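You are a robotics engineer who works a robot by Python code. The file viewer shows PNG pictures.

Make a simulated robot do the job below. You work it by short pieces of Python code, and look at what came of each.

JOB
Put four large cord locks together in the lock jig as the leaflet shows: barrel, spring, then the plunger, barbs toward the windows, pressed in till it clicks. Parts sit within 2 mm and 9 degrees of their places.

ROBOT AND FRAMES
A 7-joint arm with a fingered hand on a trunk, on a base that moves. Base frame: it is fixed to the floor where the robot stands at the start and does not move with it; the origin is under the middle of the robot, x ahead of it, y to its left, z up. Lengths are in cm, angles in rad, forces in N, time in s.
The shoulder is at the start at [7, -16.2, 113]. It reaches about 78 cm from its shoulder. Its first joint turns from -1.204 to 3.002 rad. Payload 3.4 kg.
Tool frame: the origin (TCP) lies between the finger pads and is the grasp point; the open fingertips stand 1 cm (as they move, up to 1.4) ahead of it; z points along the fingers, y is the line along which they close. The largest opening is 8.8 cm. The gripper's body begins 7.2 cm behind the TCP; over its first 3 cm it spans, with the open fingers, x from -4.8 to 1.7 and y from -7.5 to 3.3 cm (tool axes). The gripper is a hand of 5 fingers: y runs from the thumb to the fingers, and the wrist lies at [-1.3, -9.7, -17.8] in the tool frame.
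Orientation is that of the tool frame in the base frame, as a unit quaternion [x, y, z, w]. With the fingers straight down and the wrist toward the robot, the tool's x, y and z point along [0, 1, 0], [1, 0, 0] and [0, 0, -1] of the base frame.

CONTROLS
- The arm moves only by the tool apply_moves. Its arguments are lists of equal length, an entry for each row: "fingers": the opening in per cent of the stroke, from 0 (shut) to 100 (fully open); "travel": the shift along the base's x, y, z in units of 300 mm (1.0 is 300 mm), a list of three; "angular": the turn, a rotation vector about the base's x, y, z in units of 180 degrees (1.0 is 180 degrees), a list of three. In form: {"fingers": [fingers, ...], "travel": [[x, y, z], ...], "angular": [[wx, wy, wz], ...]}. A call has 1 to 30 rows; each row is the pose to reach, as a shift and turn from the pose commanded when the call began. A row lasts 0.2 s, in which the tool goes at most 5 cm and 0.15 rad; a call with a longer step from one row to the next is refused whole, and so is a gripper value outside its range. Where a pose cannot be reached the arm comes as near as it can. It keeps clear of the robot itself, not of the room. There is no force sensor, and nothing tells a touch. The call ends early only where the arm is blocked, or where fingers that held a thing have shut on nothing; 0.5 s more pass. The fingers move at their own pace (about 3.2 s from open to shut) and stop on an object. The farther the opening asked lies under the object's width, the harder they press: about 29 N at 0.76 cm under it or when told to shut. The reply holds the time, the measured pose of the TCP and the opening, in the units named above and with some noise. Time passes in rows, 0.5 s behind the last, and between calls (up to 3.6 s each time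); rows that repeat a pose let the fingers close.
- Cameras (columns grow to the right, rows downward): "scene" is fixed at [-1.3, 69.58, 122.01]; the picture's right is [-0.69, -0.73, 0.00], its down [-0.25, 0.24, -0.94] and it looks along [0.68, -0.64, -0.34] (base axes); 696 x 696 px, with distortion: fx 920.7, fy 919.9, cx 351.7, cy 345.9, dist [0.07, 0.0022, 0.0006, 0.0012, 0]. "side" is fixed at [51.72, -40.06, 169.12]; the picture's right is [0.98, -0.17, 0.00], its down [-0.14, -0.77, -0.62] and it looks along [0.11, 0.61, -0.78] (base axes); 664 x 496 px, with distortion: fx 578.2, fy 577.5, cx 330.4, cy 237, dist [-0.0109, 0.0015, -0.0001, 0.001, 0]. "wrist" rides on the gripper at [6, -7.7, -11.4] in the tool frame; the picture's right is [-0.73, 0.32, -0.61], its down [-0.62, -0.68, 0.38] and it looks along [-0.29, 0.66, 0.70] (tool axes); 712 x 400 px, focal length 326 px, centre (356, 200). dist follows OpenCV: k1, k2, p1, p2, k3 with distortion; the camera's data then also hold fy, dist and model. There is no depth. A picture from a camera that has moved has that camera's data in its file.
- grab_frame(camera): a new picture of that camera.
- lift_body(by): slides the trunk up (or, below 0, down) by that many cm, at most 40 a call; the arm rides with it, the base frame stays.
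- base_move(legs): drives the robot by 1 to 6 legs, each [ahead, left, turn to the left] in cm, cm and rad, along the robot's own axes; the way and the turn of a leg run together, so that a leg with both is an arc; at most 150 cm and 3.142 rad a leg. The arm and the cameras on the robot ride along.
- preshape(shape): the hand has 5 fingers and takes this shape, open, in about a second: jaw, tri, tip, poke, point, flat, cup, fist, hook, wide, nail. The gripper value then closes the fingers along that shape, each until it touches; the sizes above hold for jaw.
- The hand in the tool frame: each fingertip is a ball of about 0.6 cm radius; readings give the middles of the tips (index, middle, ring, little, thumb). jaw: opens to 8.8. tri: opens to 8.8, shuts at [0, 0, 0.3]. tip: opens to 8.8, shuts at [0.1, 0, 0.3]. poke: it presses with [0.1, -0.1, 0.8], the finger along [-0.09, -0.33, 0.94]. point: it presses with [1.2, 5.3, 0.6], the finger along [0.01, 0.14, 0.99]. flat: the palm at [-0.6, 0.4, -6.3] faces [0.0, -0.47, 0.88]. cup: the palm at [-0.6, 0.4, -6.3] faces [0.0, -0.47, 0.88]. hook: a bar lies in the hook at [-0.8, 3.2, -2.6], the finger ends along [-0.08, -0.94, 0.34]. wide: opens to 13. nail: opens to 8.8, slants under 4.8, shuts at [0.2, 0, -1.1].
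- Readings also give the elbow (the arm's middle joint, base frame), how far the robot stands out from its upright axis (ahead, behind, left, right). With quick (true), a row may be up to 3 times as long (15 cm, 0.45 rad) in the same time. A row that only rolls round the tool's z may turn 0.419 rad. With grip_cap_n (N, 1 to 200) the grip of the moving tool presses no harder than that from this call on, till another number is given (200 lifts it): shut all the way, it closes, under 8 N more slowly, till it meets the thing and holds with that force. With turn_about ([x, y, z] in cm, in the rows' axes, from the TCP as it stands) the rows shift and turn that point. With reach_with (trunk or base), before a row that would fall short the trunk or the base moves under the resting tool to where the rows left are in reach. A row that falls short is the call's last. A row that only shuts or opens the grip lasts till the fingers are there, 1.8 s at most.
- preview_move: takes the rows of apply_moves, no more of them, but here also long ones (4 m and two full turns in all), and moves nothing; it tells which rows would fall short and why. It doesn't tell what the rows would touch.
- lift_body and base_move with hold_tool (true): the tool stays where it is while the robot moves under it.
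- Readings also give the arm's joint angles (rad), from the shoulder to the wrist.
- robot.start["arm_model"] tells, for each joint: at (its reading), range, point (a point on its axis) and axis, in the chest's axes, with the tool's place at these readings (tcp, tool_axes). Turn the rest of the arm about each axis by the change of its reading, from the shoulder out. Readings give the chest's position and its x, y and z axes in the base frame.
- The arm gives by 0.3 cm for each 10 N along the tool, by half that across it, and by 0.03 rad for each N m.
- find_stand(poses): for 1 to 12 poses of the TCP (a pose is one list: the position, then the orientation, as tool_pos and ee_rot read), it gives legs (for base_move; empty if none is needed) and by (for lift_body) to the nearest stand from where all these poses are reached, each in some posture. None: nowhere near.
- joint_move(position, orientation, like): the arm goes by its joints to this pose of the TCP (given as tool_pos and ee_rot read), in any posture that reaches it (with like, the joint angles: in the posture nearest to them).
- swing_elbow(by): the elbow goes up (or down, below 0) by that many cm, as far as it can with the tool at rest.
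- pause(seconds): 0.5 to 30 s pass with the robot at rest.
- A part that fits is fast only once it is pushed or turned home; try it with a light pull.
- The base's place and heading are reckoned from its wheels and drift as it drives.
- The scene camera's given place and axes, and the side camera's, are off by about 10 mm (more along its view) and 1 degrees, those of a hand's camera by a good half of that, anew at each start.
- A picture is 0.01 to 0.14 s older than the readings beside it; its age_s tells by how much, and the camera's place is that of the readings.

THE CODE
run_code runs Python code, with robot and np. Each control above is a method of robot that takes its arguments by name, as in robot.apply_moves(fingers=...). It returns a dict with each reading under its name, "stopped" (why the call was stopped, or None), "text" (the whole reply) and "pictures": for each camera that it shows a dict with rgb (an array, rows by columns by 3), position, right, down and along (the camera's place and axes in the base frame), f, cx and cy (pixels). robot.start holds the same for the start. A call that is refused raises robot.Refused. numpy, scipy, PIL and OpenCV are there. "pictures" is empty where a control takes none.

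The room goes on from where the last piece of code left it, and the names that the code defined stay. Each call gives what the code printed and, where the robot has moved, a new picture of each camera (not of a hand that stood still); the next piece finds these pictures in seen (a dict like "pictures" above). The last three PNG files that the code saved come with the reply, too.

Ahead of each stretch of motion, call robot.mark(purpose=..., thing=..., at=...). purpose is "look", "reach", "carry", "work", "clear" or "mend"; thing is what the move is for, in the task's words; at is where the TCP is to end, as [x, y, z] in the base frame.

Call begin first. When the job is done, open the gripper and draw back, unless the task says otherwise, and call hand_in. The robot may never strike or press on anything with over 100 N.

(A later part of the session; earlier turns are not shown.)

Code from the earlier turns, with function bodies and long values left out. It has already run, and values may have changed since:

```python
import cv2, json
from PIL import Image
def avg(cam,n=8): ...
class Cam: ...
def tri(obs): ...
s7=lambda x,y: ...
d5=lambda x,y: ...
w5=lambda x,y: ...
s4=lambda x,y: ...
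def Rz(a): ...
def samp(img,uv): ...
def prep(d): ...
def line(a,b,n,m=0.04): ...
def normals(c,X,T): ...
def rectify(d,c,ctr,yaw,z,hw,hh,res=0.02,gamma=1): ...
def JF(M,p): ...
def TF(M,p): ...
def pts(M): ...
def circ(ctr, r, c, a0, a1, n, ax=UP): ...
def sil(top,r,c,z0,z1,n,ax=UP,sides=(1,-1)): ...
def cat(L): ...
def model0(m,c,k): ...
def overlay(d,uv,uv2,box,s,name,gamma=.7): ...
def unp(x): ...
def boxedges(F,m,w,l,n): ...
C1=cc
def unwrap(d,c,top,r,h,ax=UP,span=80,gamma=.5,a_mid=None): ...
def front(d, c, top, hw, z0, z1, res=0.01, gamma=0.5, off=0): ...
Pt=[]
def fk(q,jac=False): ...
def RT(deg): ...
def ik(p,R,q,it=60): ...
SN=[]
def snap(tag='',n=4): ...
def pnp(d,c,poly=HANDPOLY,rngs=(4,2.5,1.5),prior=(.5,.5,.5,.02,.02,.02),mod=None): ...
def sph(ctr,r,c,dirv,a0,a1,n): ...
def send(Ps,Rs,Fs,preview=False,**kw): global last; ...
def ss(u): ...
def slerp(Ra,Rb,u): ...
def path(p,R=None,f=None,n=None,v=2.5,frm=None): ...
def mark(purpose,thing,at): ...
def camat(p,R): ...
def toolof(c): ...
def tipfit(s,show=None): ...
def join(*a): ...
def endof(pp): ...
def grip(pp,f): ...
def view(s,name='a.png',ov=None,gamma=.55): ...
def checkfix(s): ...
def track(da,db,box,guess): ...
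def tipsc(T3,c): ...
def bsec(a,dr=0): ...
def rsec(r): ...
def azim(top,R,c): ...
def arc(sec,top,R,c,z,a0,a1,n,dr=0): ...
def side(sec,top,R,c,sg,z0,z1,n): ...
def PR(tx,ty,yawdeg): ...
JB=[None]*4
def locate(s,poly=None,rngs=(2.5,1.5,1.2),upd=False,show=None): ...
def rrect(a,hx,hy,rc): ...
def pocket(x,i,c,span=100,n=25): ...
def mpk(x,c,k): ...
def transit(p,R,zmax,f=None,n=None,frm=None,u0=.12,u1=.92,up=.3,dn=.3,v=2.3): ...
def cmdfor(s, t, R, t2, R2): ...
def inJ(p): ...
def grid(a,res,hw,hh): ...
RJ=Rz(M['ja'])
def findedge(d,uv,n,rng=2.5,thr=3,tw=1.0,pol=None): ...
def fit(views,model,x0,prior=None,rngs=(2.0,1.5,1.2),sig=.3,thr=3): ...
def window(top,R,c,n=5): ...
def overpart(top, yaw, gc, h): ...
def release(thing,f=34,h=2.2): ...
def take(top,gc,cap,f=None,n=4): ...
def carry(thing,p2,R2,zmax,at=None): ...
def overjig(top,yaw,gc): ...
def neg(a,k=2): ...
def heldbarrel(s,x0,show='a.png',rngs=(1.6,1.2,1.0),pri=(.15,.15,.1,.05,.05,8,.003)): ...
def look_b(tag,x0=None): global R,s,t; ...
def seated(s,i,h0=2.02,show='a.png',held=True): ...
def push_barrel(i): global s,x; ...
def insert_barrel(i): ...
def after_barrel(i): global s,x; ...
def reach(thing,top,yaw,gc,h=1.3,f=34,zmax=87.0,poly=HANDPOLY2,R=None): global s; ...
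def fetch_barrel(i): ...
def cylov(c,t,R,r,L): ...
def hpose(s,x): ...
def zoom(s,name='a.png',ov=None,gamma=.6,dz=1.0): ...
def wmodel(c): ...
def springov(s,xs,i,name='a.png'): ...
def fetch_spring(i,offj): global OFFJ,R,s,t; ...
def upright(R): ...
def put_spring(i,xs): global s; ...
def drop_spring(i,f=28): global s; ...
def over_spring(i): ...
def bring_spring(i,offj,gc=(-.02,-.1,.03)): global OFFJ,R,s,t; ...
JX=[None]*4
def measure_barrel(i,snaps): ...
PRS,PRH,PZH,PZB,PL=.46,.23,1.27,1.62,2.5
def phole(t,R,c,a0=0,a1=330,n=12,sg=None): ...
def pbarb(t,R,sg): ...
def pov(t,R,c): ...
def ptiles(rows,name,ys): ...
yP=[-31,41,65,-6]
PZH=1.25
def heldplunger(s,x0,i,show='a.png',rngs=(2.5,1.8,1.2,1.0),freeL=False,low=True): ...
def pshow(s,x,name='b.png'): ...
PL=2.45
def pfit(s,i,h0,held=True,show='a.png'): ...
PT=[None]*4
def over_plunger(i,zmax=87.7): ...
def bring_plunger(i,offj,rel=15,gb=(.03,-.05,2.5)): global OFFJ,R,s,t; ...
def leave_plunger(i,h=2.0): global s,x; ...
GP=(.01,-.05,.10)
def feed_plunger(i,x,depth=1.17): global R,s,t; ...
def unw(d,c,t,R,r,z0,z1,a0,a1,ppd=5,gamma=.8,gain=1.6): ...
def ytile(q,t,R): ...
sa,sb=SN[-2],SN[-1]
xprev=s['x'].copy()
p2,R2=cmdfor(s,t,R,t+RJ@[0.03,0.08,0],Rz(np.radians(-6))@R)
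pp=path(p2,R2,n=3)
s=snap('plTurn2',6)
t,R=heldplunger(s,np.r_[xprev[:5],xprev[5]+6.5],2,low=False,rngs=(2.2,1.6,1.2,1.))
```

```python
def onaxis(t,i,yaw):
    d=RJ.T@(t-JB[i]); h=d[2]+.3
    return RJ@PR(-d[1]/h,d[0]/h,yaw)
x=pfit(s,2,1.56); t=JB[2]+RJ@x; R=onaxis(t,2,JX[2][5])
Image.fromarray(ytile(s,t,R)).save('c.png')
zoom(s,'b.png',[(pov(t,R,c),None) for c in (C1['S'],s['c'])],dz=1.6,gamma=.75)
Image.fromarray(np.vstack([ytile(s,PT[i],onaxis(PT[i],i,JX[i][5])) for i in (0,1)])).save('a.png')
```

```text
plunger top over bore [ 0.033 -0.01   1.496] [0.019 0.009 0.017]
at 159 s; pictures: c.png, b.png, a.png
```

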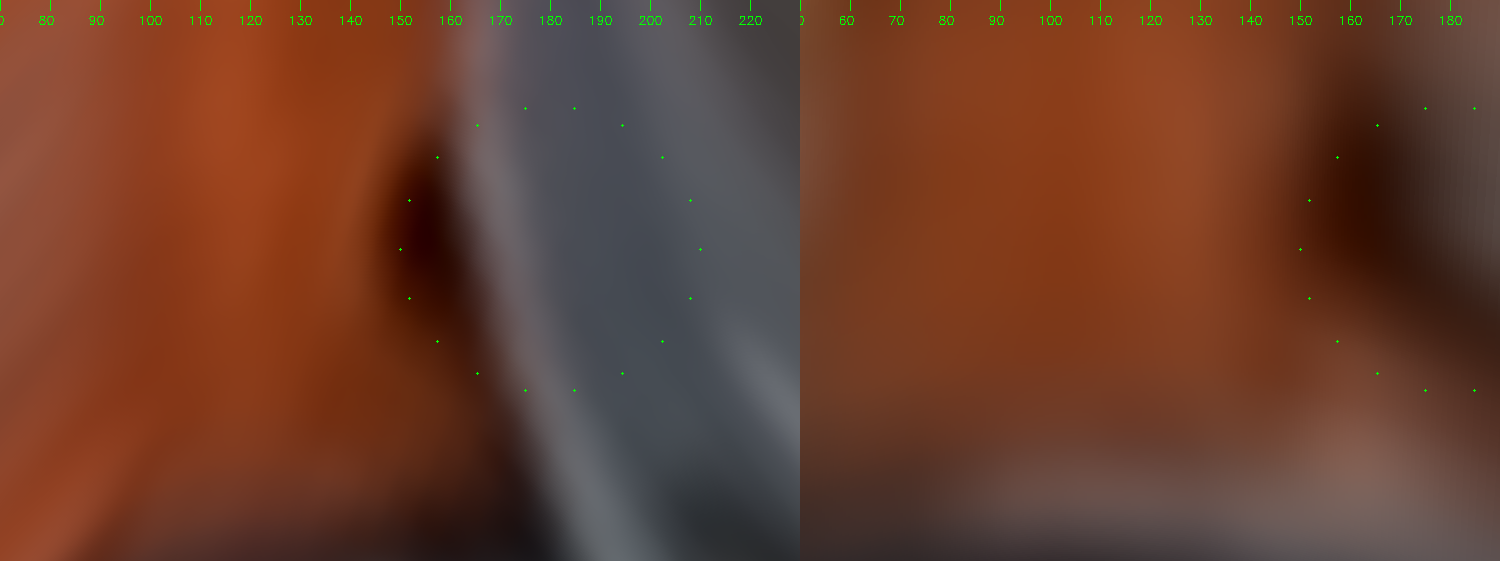

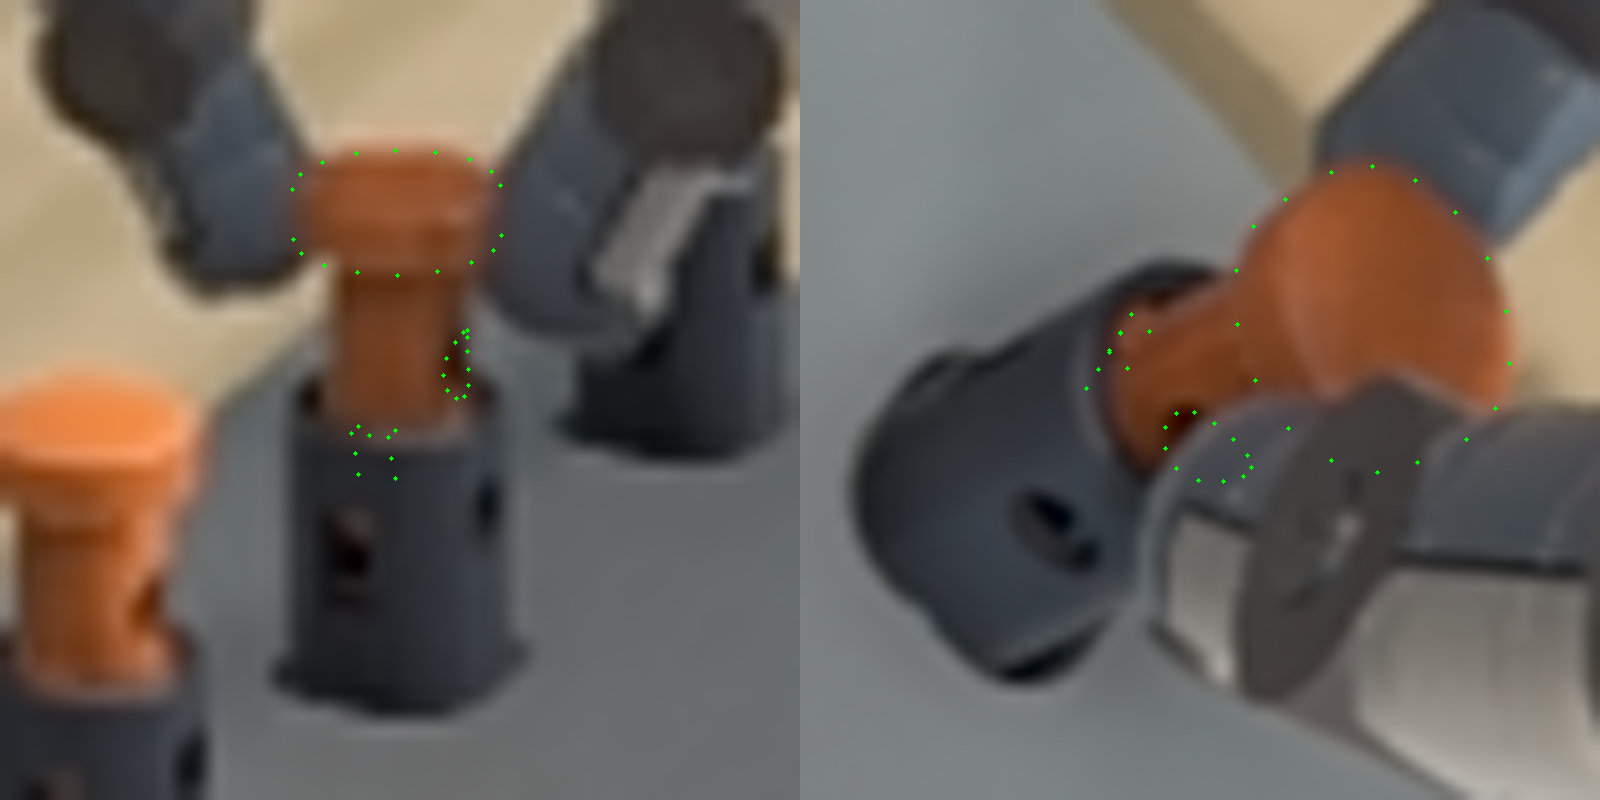

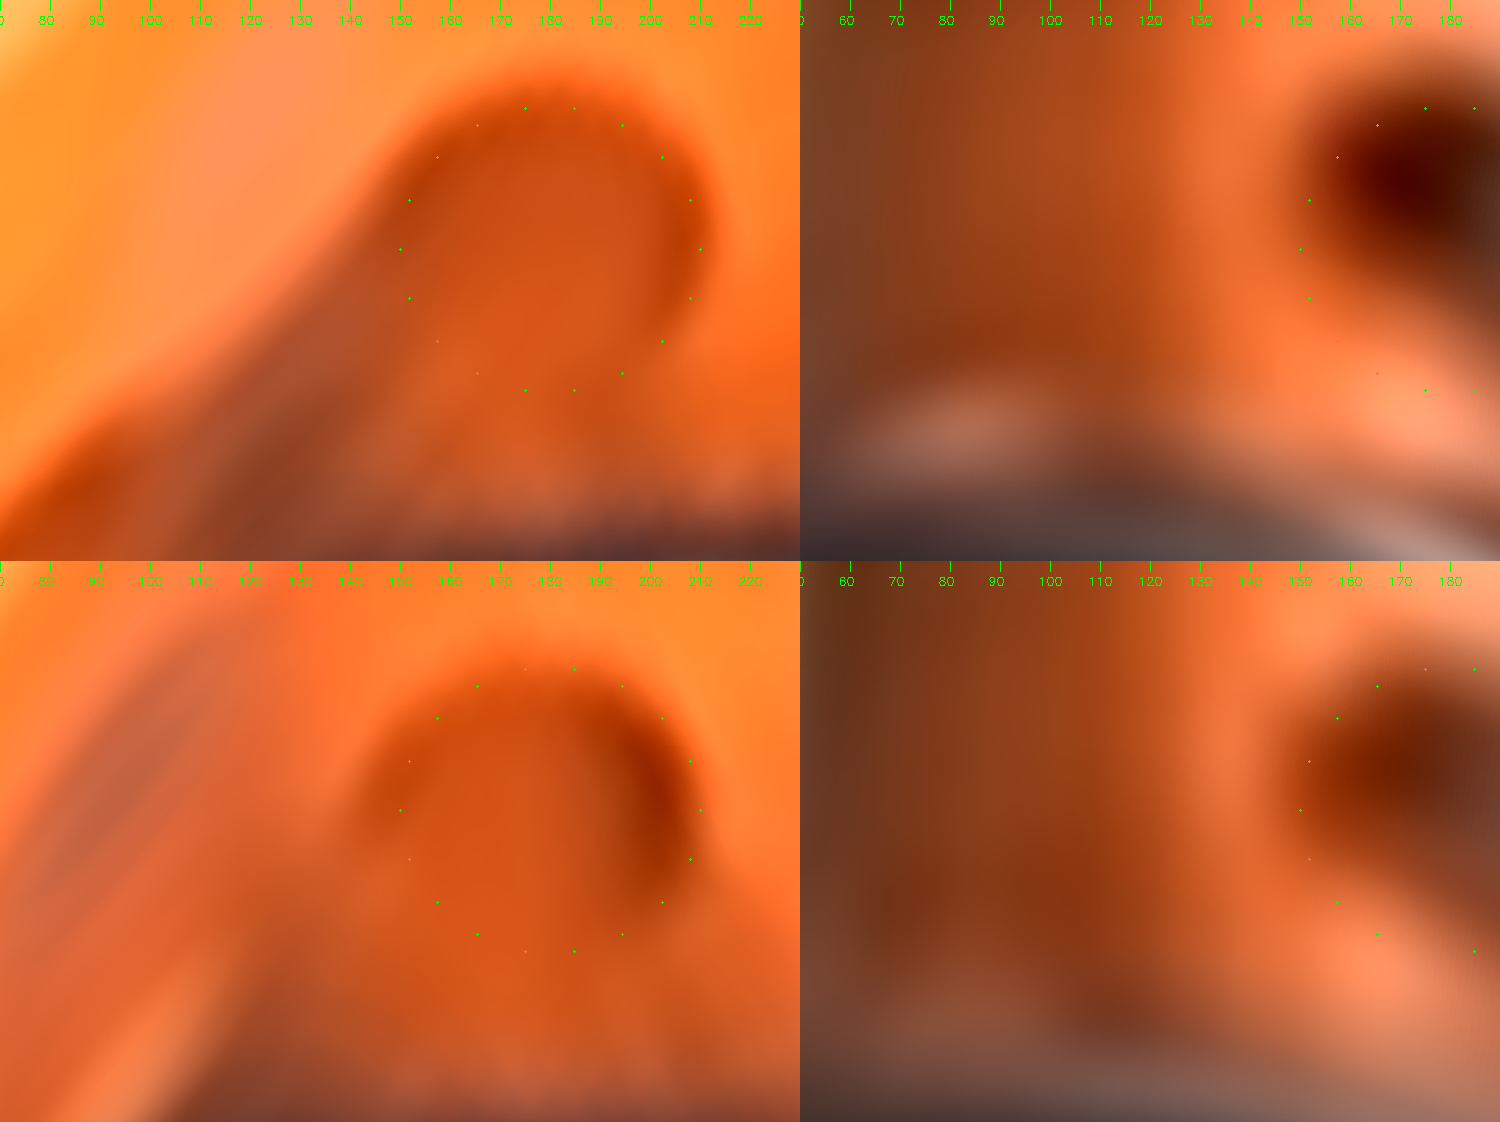

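```python
leave_plunger(2); sR3=s
Image.fromarray(ytile(s,PT[2],onaxis(PT[2],2,JX[2][5]))).save('d.png')
over_plunger(3)
Image.fromarray(ytile(sR3,PT[2],onaxis(PT[2],2,JX[2][5]))).save('d.png')
zoom(sR3,'a.png',[(pov(PT[2],onaxis(PT[2],2,JX[2][5]),c),None) for c in (C1['S'],sR3['c'])],dz=2.8,gamma=.65)
```

```text
t 161.3 rows 4 pos [67.64, 9.02, 87.62] err [0.006 0.081 0.252] rot err [0.003 0.001 0.003] gap 3.12 tips [0.02, 2.1, 0.32] [-0.05, -2.27, 0.3] stopped None
pnp n 240 med 0.11699999999999999 x [-0.071 -0.055  0.147  0.003  0.001  0.   ] sd [0.02  0.017 0.007 0.001 0.001 0.   ]
model-measured [0.162 0.092 0.108]  model-cmd [0.168 0.174 0.361] [ 0.004 -0.001  0.003]
plunger top over bore [ 0.06  -0.106  1.493] [0.018 0.012 0.021]
t 164.1 rows 12 pos [50.75, 25.27, 84.59] err [-0.3   -0.039  0.082] rot err [ 0.001  0.002 -0.001] gap 3.12 tips [0.02, 2.1, 0.32] [-0.05, -2.27, 0.3] stopped None
[1.276, 0.796, -1.864, 1.991, 0.478, -1.293, 1.801]
pnp n 197 med 0.084 x [-0.017  0.129 -0.073 -0.003  0.004 -0.002] sd [0.02  0.016 0.01  0.001 0.001 0.001]
model-measured [0.471 0.191 0.212]  model-cmd [0.171 0.152 0.294] [0.005 0.    0.001]
top in tool [-0.019  0.076  1.464]
at 164 s; pictures: scene, wrist, side, c.png, d.png, a.png
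```

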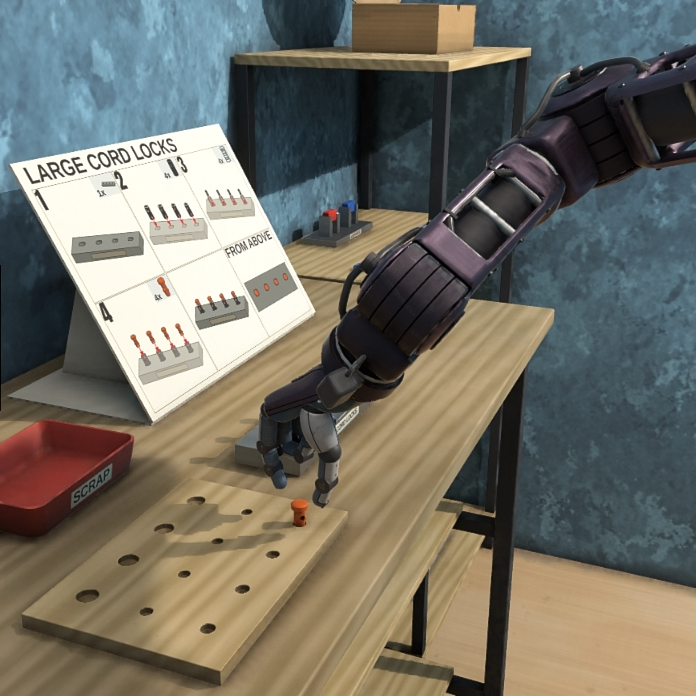

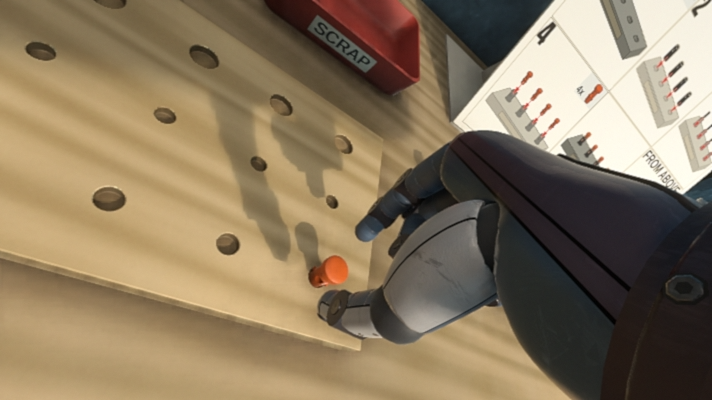

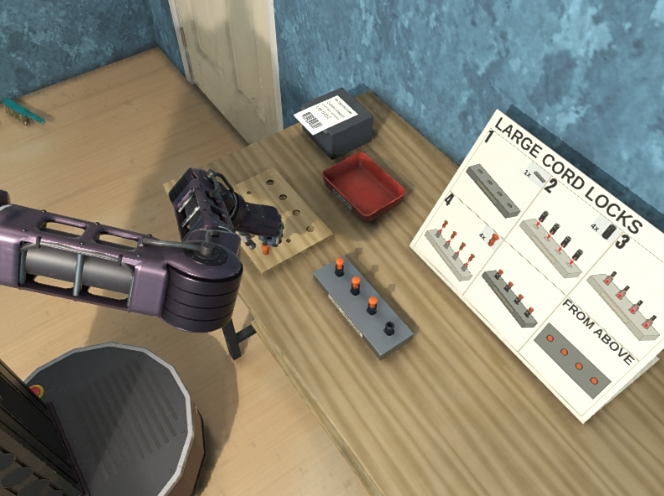

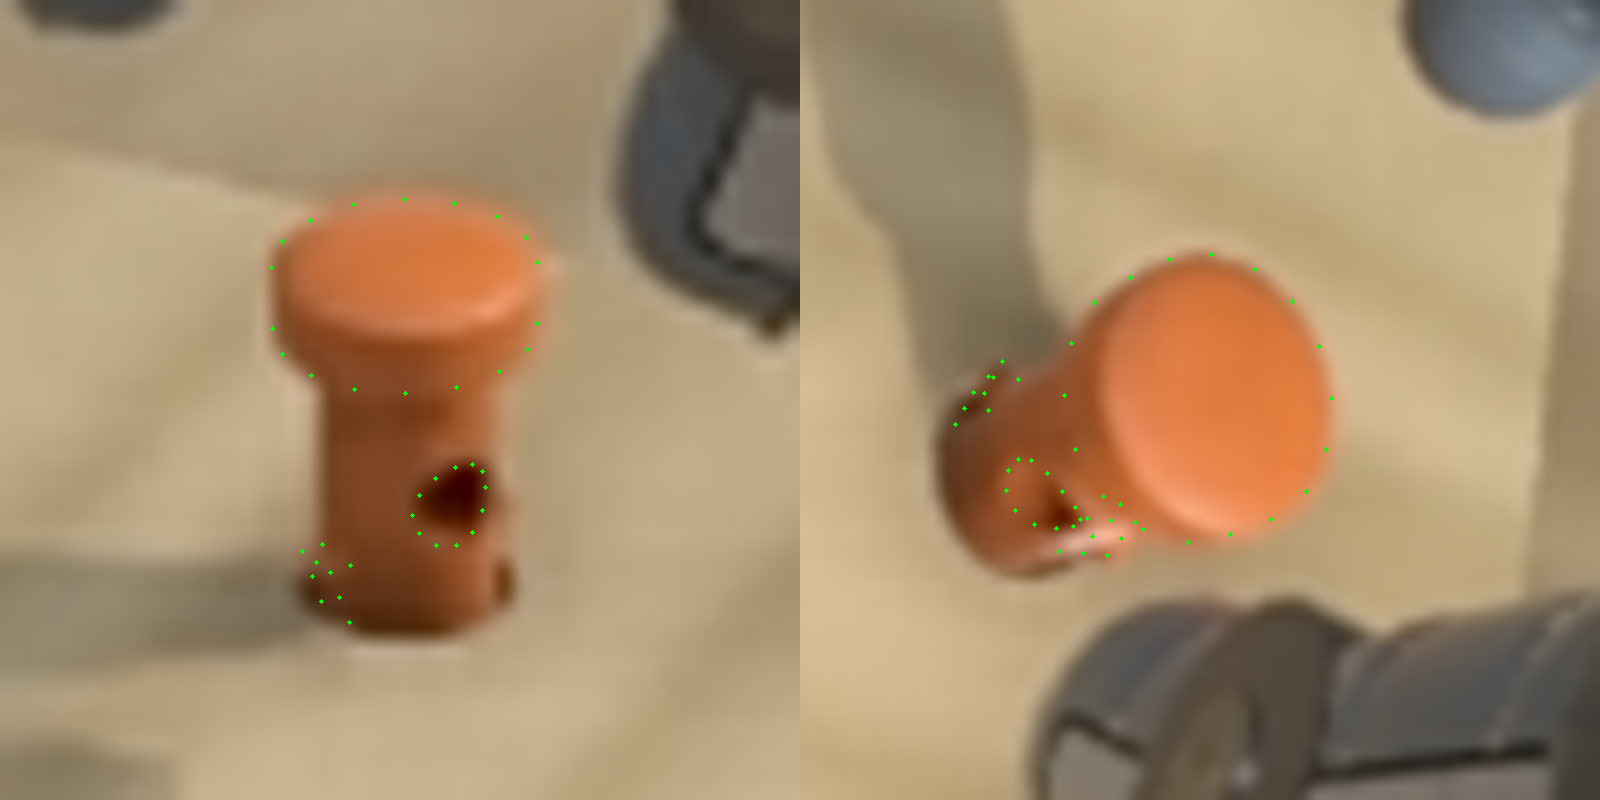

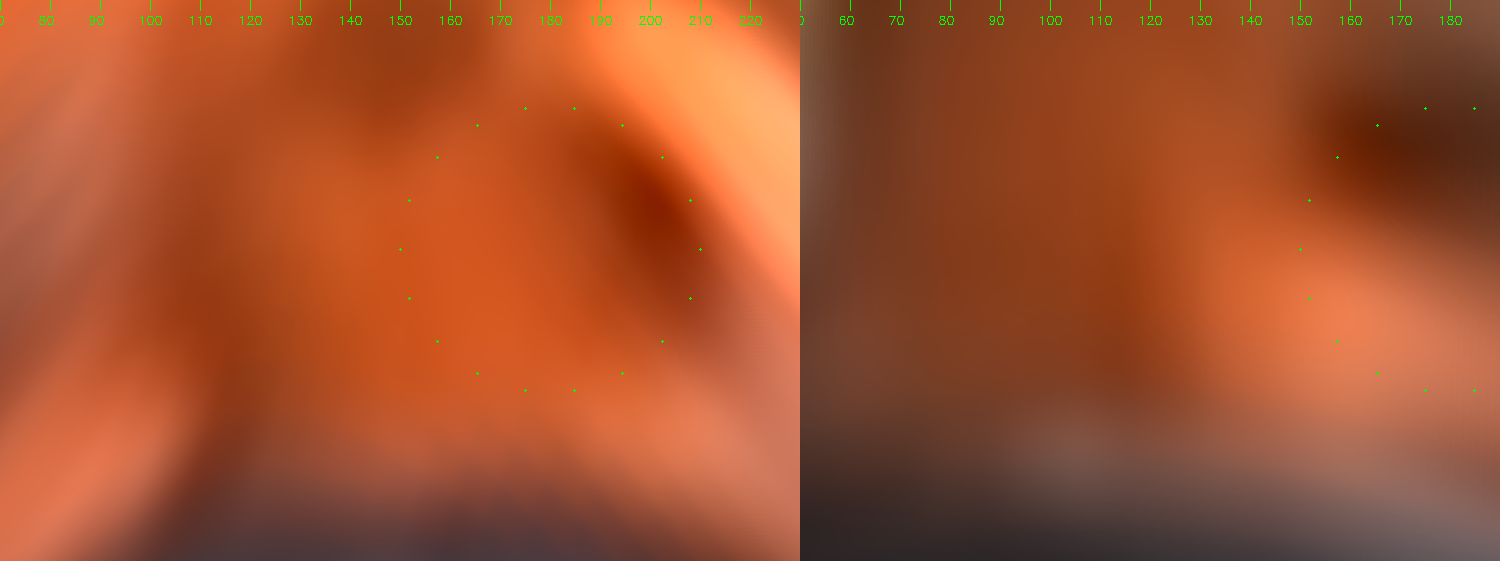

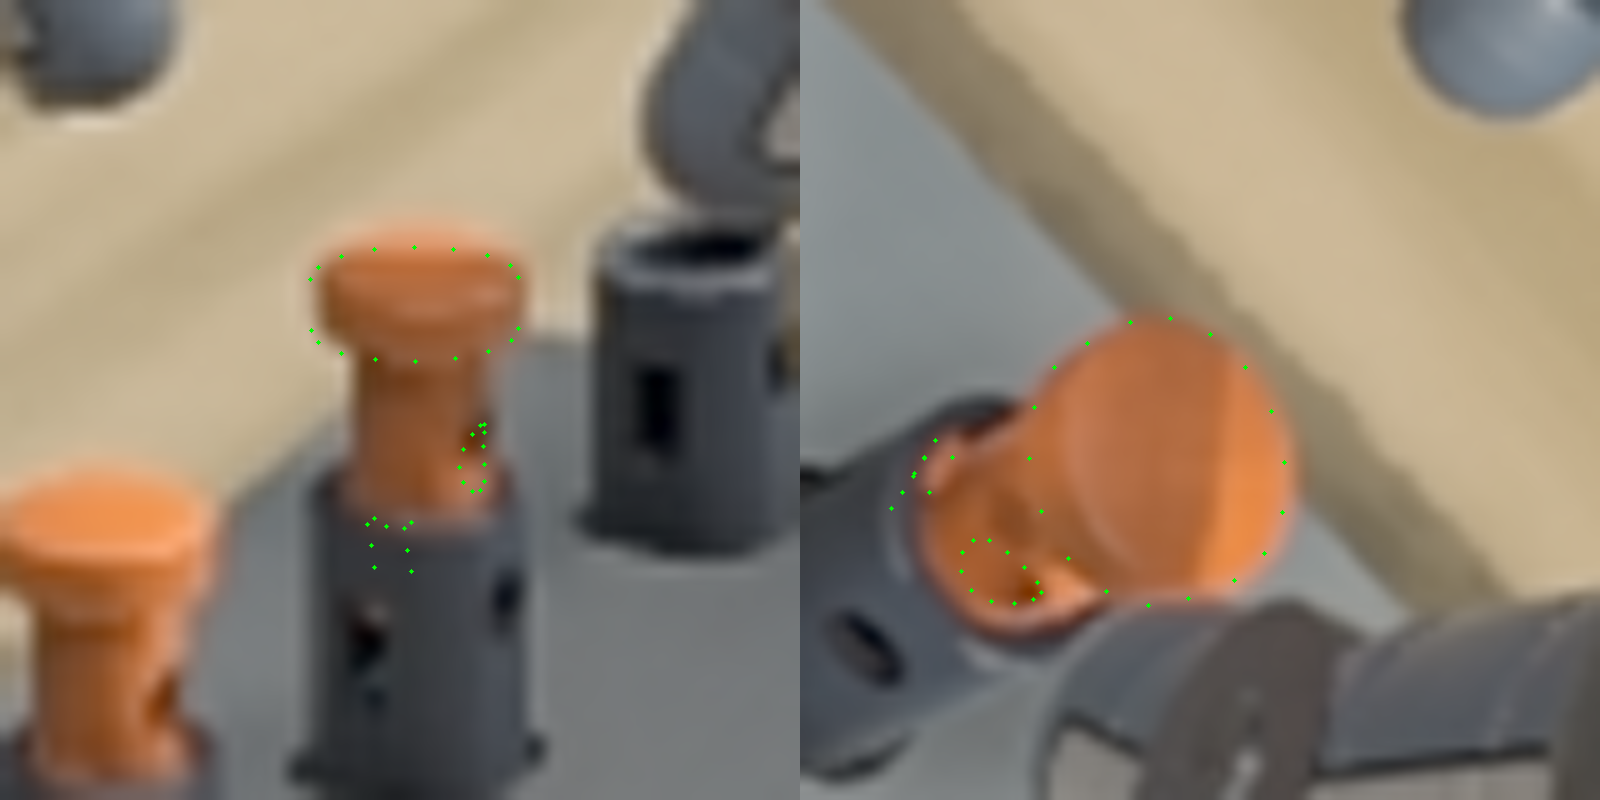

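```python
bring_plunger(3,[.1,.09,.31],14,(.03,-.07,2.47))
Image.fromarray(ytile(s,t,R)).save('c.png')
```

```text
t 167.0 rows 5 pos [51.08, 25.25, 83.29] err [-0.099 -0.057  0.146] rot err [0.001 0.002 0.001] gap 1.26 tips [0.14, 1.07, 0.32] [-0.02, -1.14, 0.22] stopped None
t 171.0 rows 18 pos [69.65, 4.79, 87.17] err [-0.097  0.085  0.102] rot err [-0.001  0.003  0.   ] gap 1.27 tips [0.14, 1.07, 0.32] [0.11, -1.17, 0.24] stopped None
pnp n 223 med 0.084 x [-0.004 -0.014 -0.033  0.001 -0.001  0.001] sd [0.02  0.025 0.01  0.001 0.001 0.   ]
model-measured [ 0.181 -0.002  0.24 ]  model-cmd [0.085 0.083 0.342] [-0.001 -0.001  0.   ]
plunger in hand [ 0.151  0.003 -0.085 -0.002  0.061  2.45 ] sd [0.017 0.011 0.015 0.007 0.009 0.003]
top-bore [0.202 0.041 2.917] bottom-bore [ 0.06  -0.012  0.472] rot [-1.149  3.346  3.392] barrel yaw 5.6501336893844
at 171 s; pictures: scene, wrist, side, a.png, b.png, c.png
```

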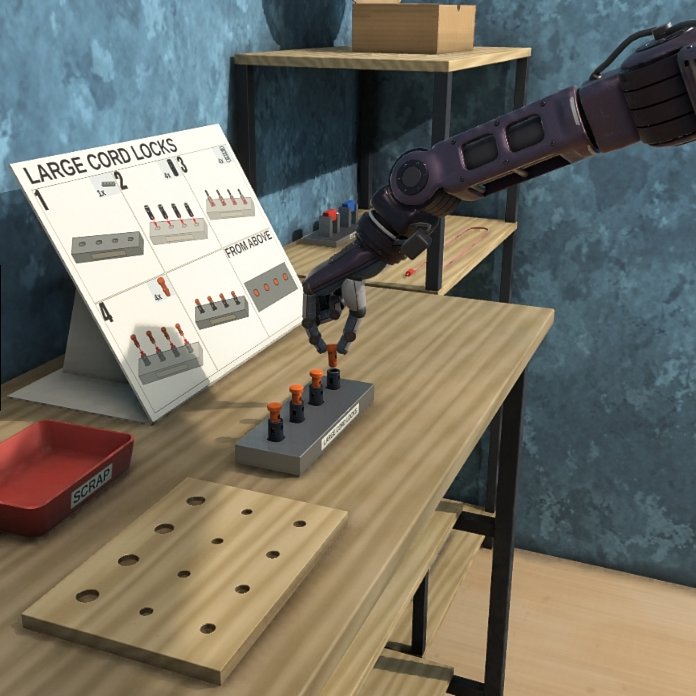

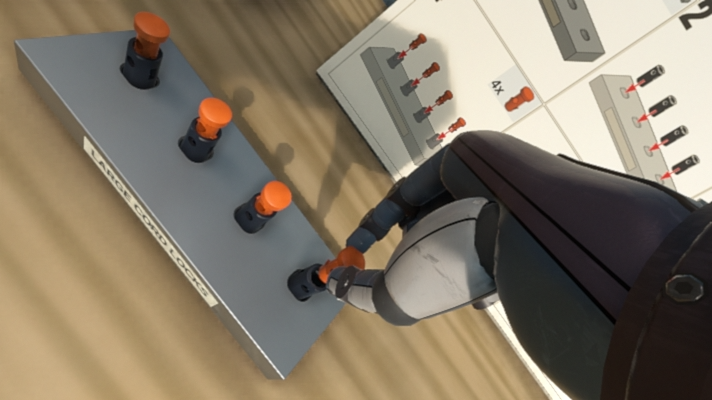

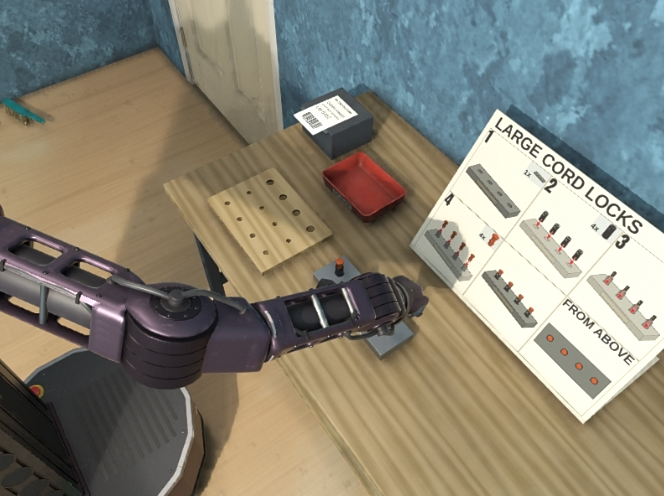

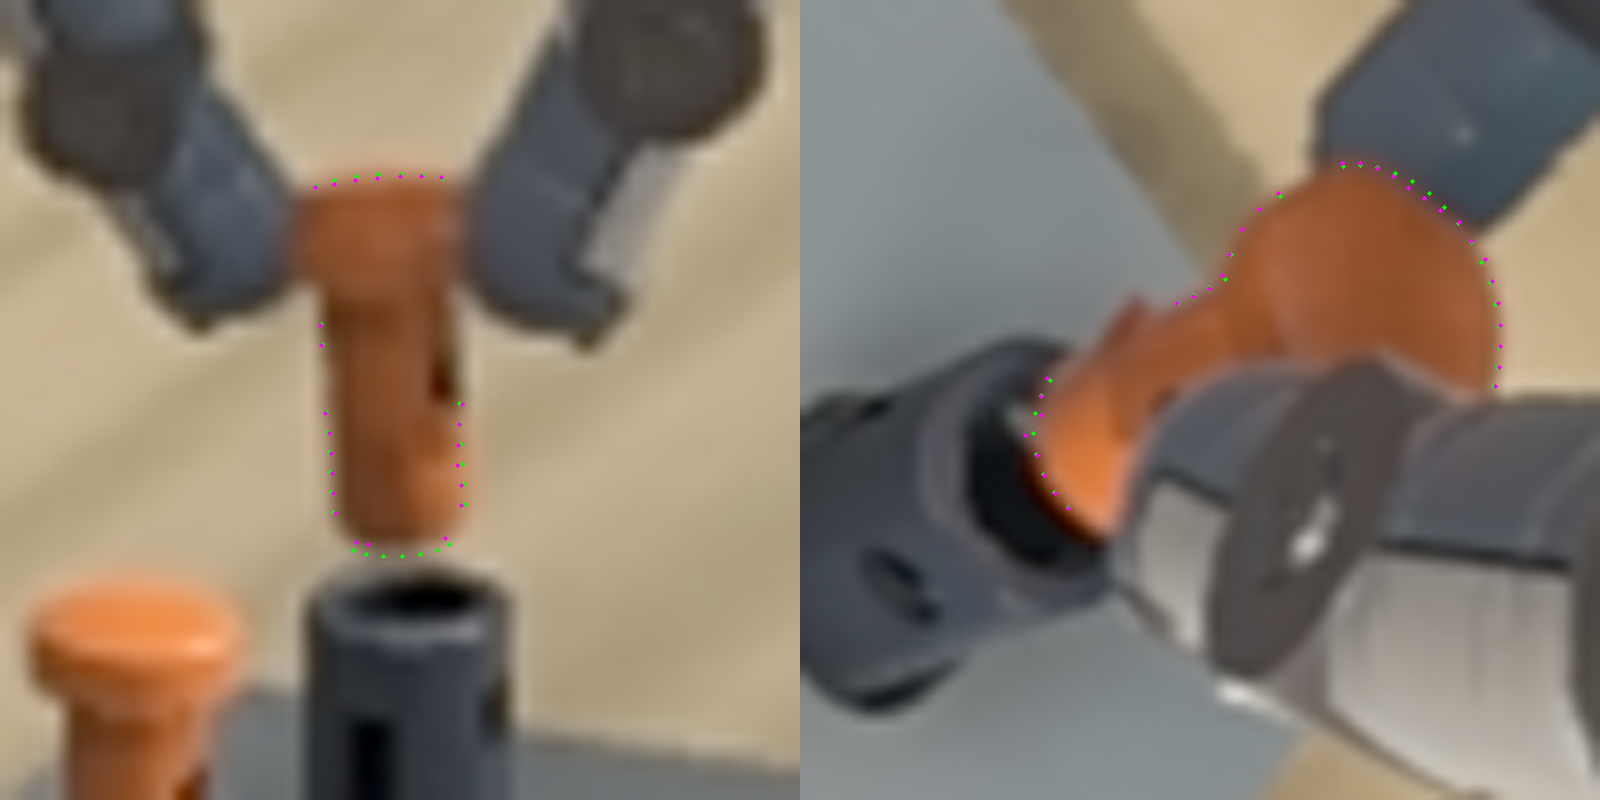

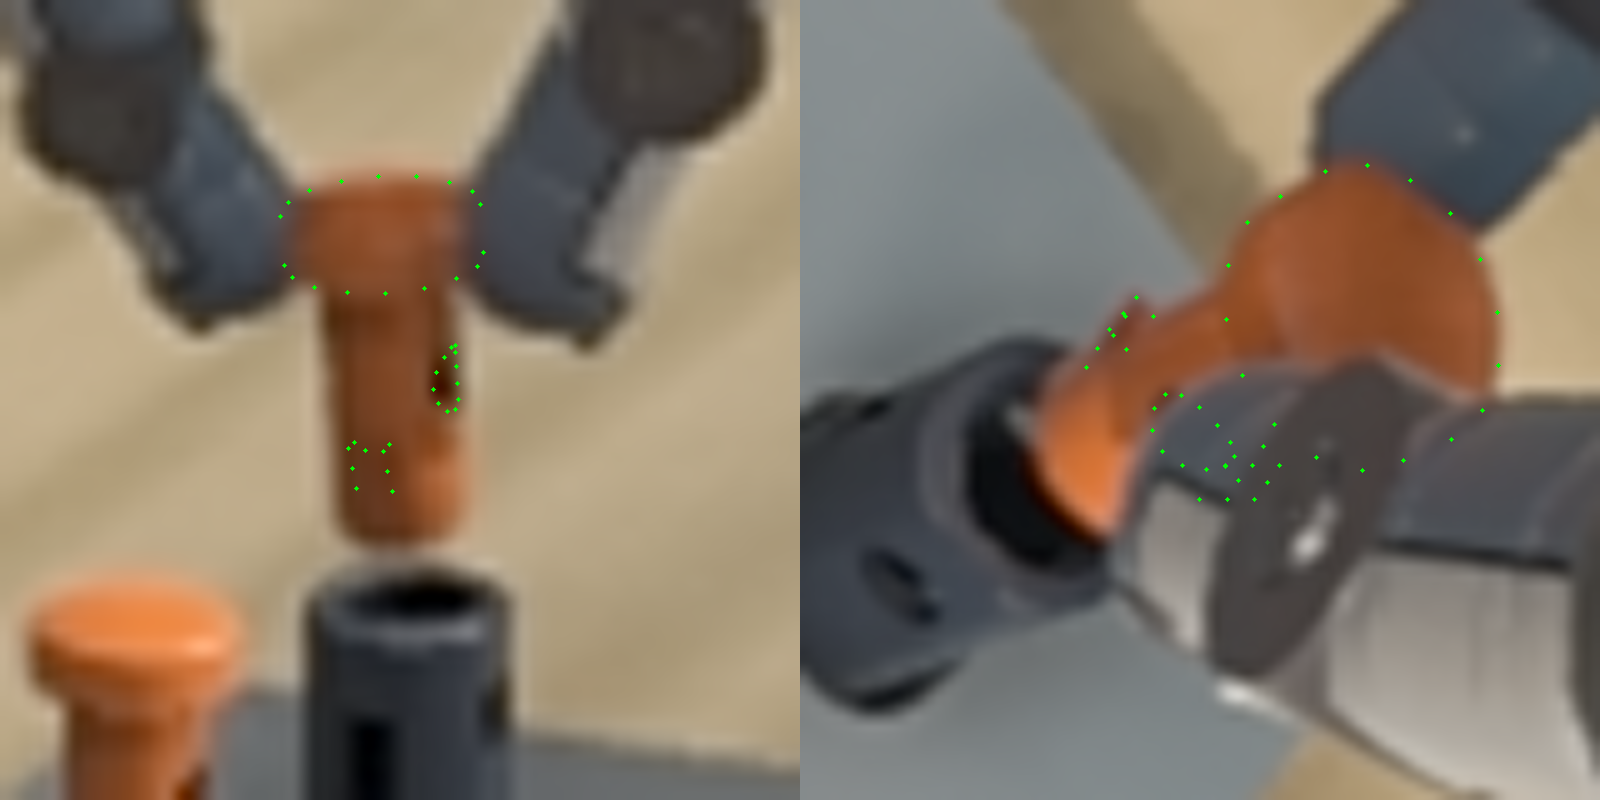

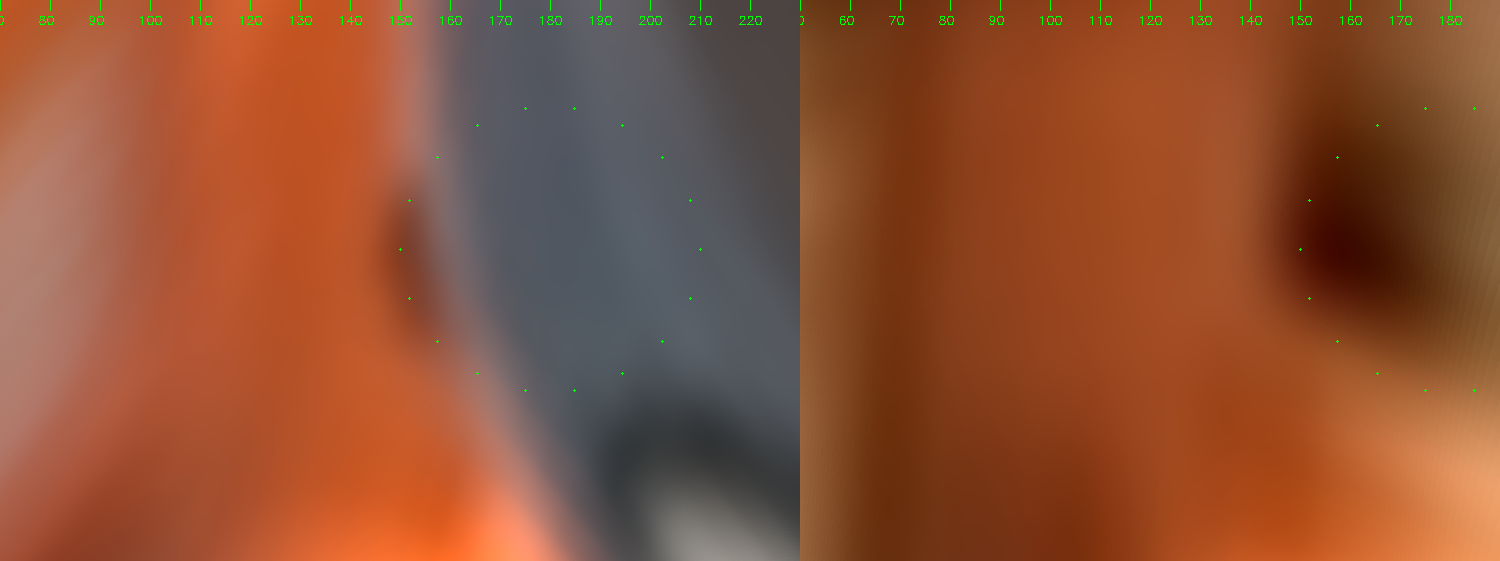

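```python
feed_plunger(3,np.r_[s['x'][:5],-15.5])
x=pfit(s,3,(t-JB[3])[2],show='d.png'); t2=(t+JB[3]+RJ@x)/2; R2=onaxis(t2,3,JX[3][5])
zoom(s,'b.png',[(pov(t2,R2,c),None) for c in (C1['S'],s['c'])],dz=1.6,gamma=.75)
Image.fromarray(np.vstack([ytile(s,t,R),ytile(s,t2,R2)])).save('c.png')
```

```text
t 172.9 rows 8 pos [69.47, 4.51, 85.69] err [-0.096 -0.05   0.268] rot err [ 0.004  0.004 -0.001] gap 1.26 tips [0.14, 1.07, 0.32] [0.11, -1.17, 0.24] stopped None
pnp n 221 med 0.084 x [ 0.154 -0.078 -0.136 -0.     0.001 -0.004] sd [0.015 0.021 0.009 0.001 0.001 0.   ]
model-measured [0.178 0.129 0.276]  model-cmd [0.082 0.079 0.545] [ 0.002  0.001 -0.002]
plunger in hand [0.145 0.005 0.046 0.037 0.033 2.45 ] sd [0.024 0.014 0.018 0.024 0.027 0.003]
top-bore [-0.037 -0.017  1.613] bottom-bore [-0.005  0.106 -0.834] rot [ 2.852 -0.847  3.321] barrel yaw 5.6501336893844
plunger top over bore [ 0.007 -0.011  1.577] [0.018 0.008 0.015]
at 173 s; pictures: scene, wrist, side, d.png, b.png, c.png
```

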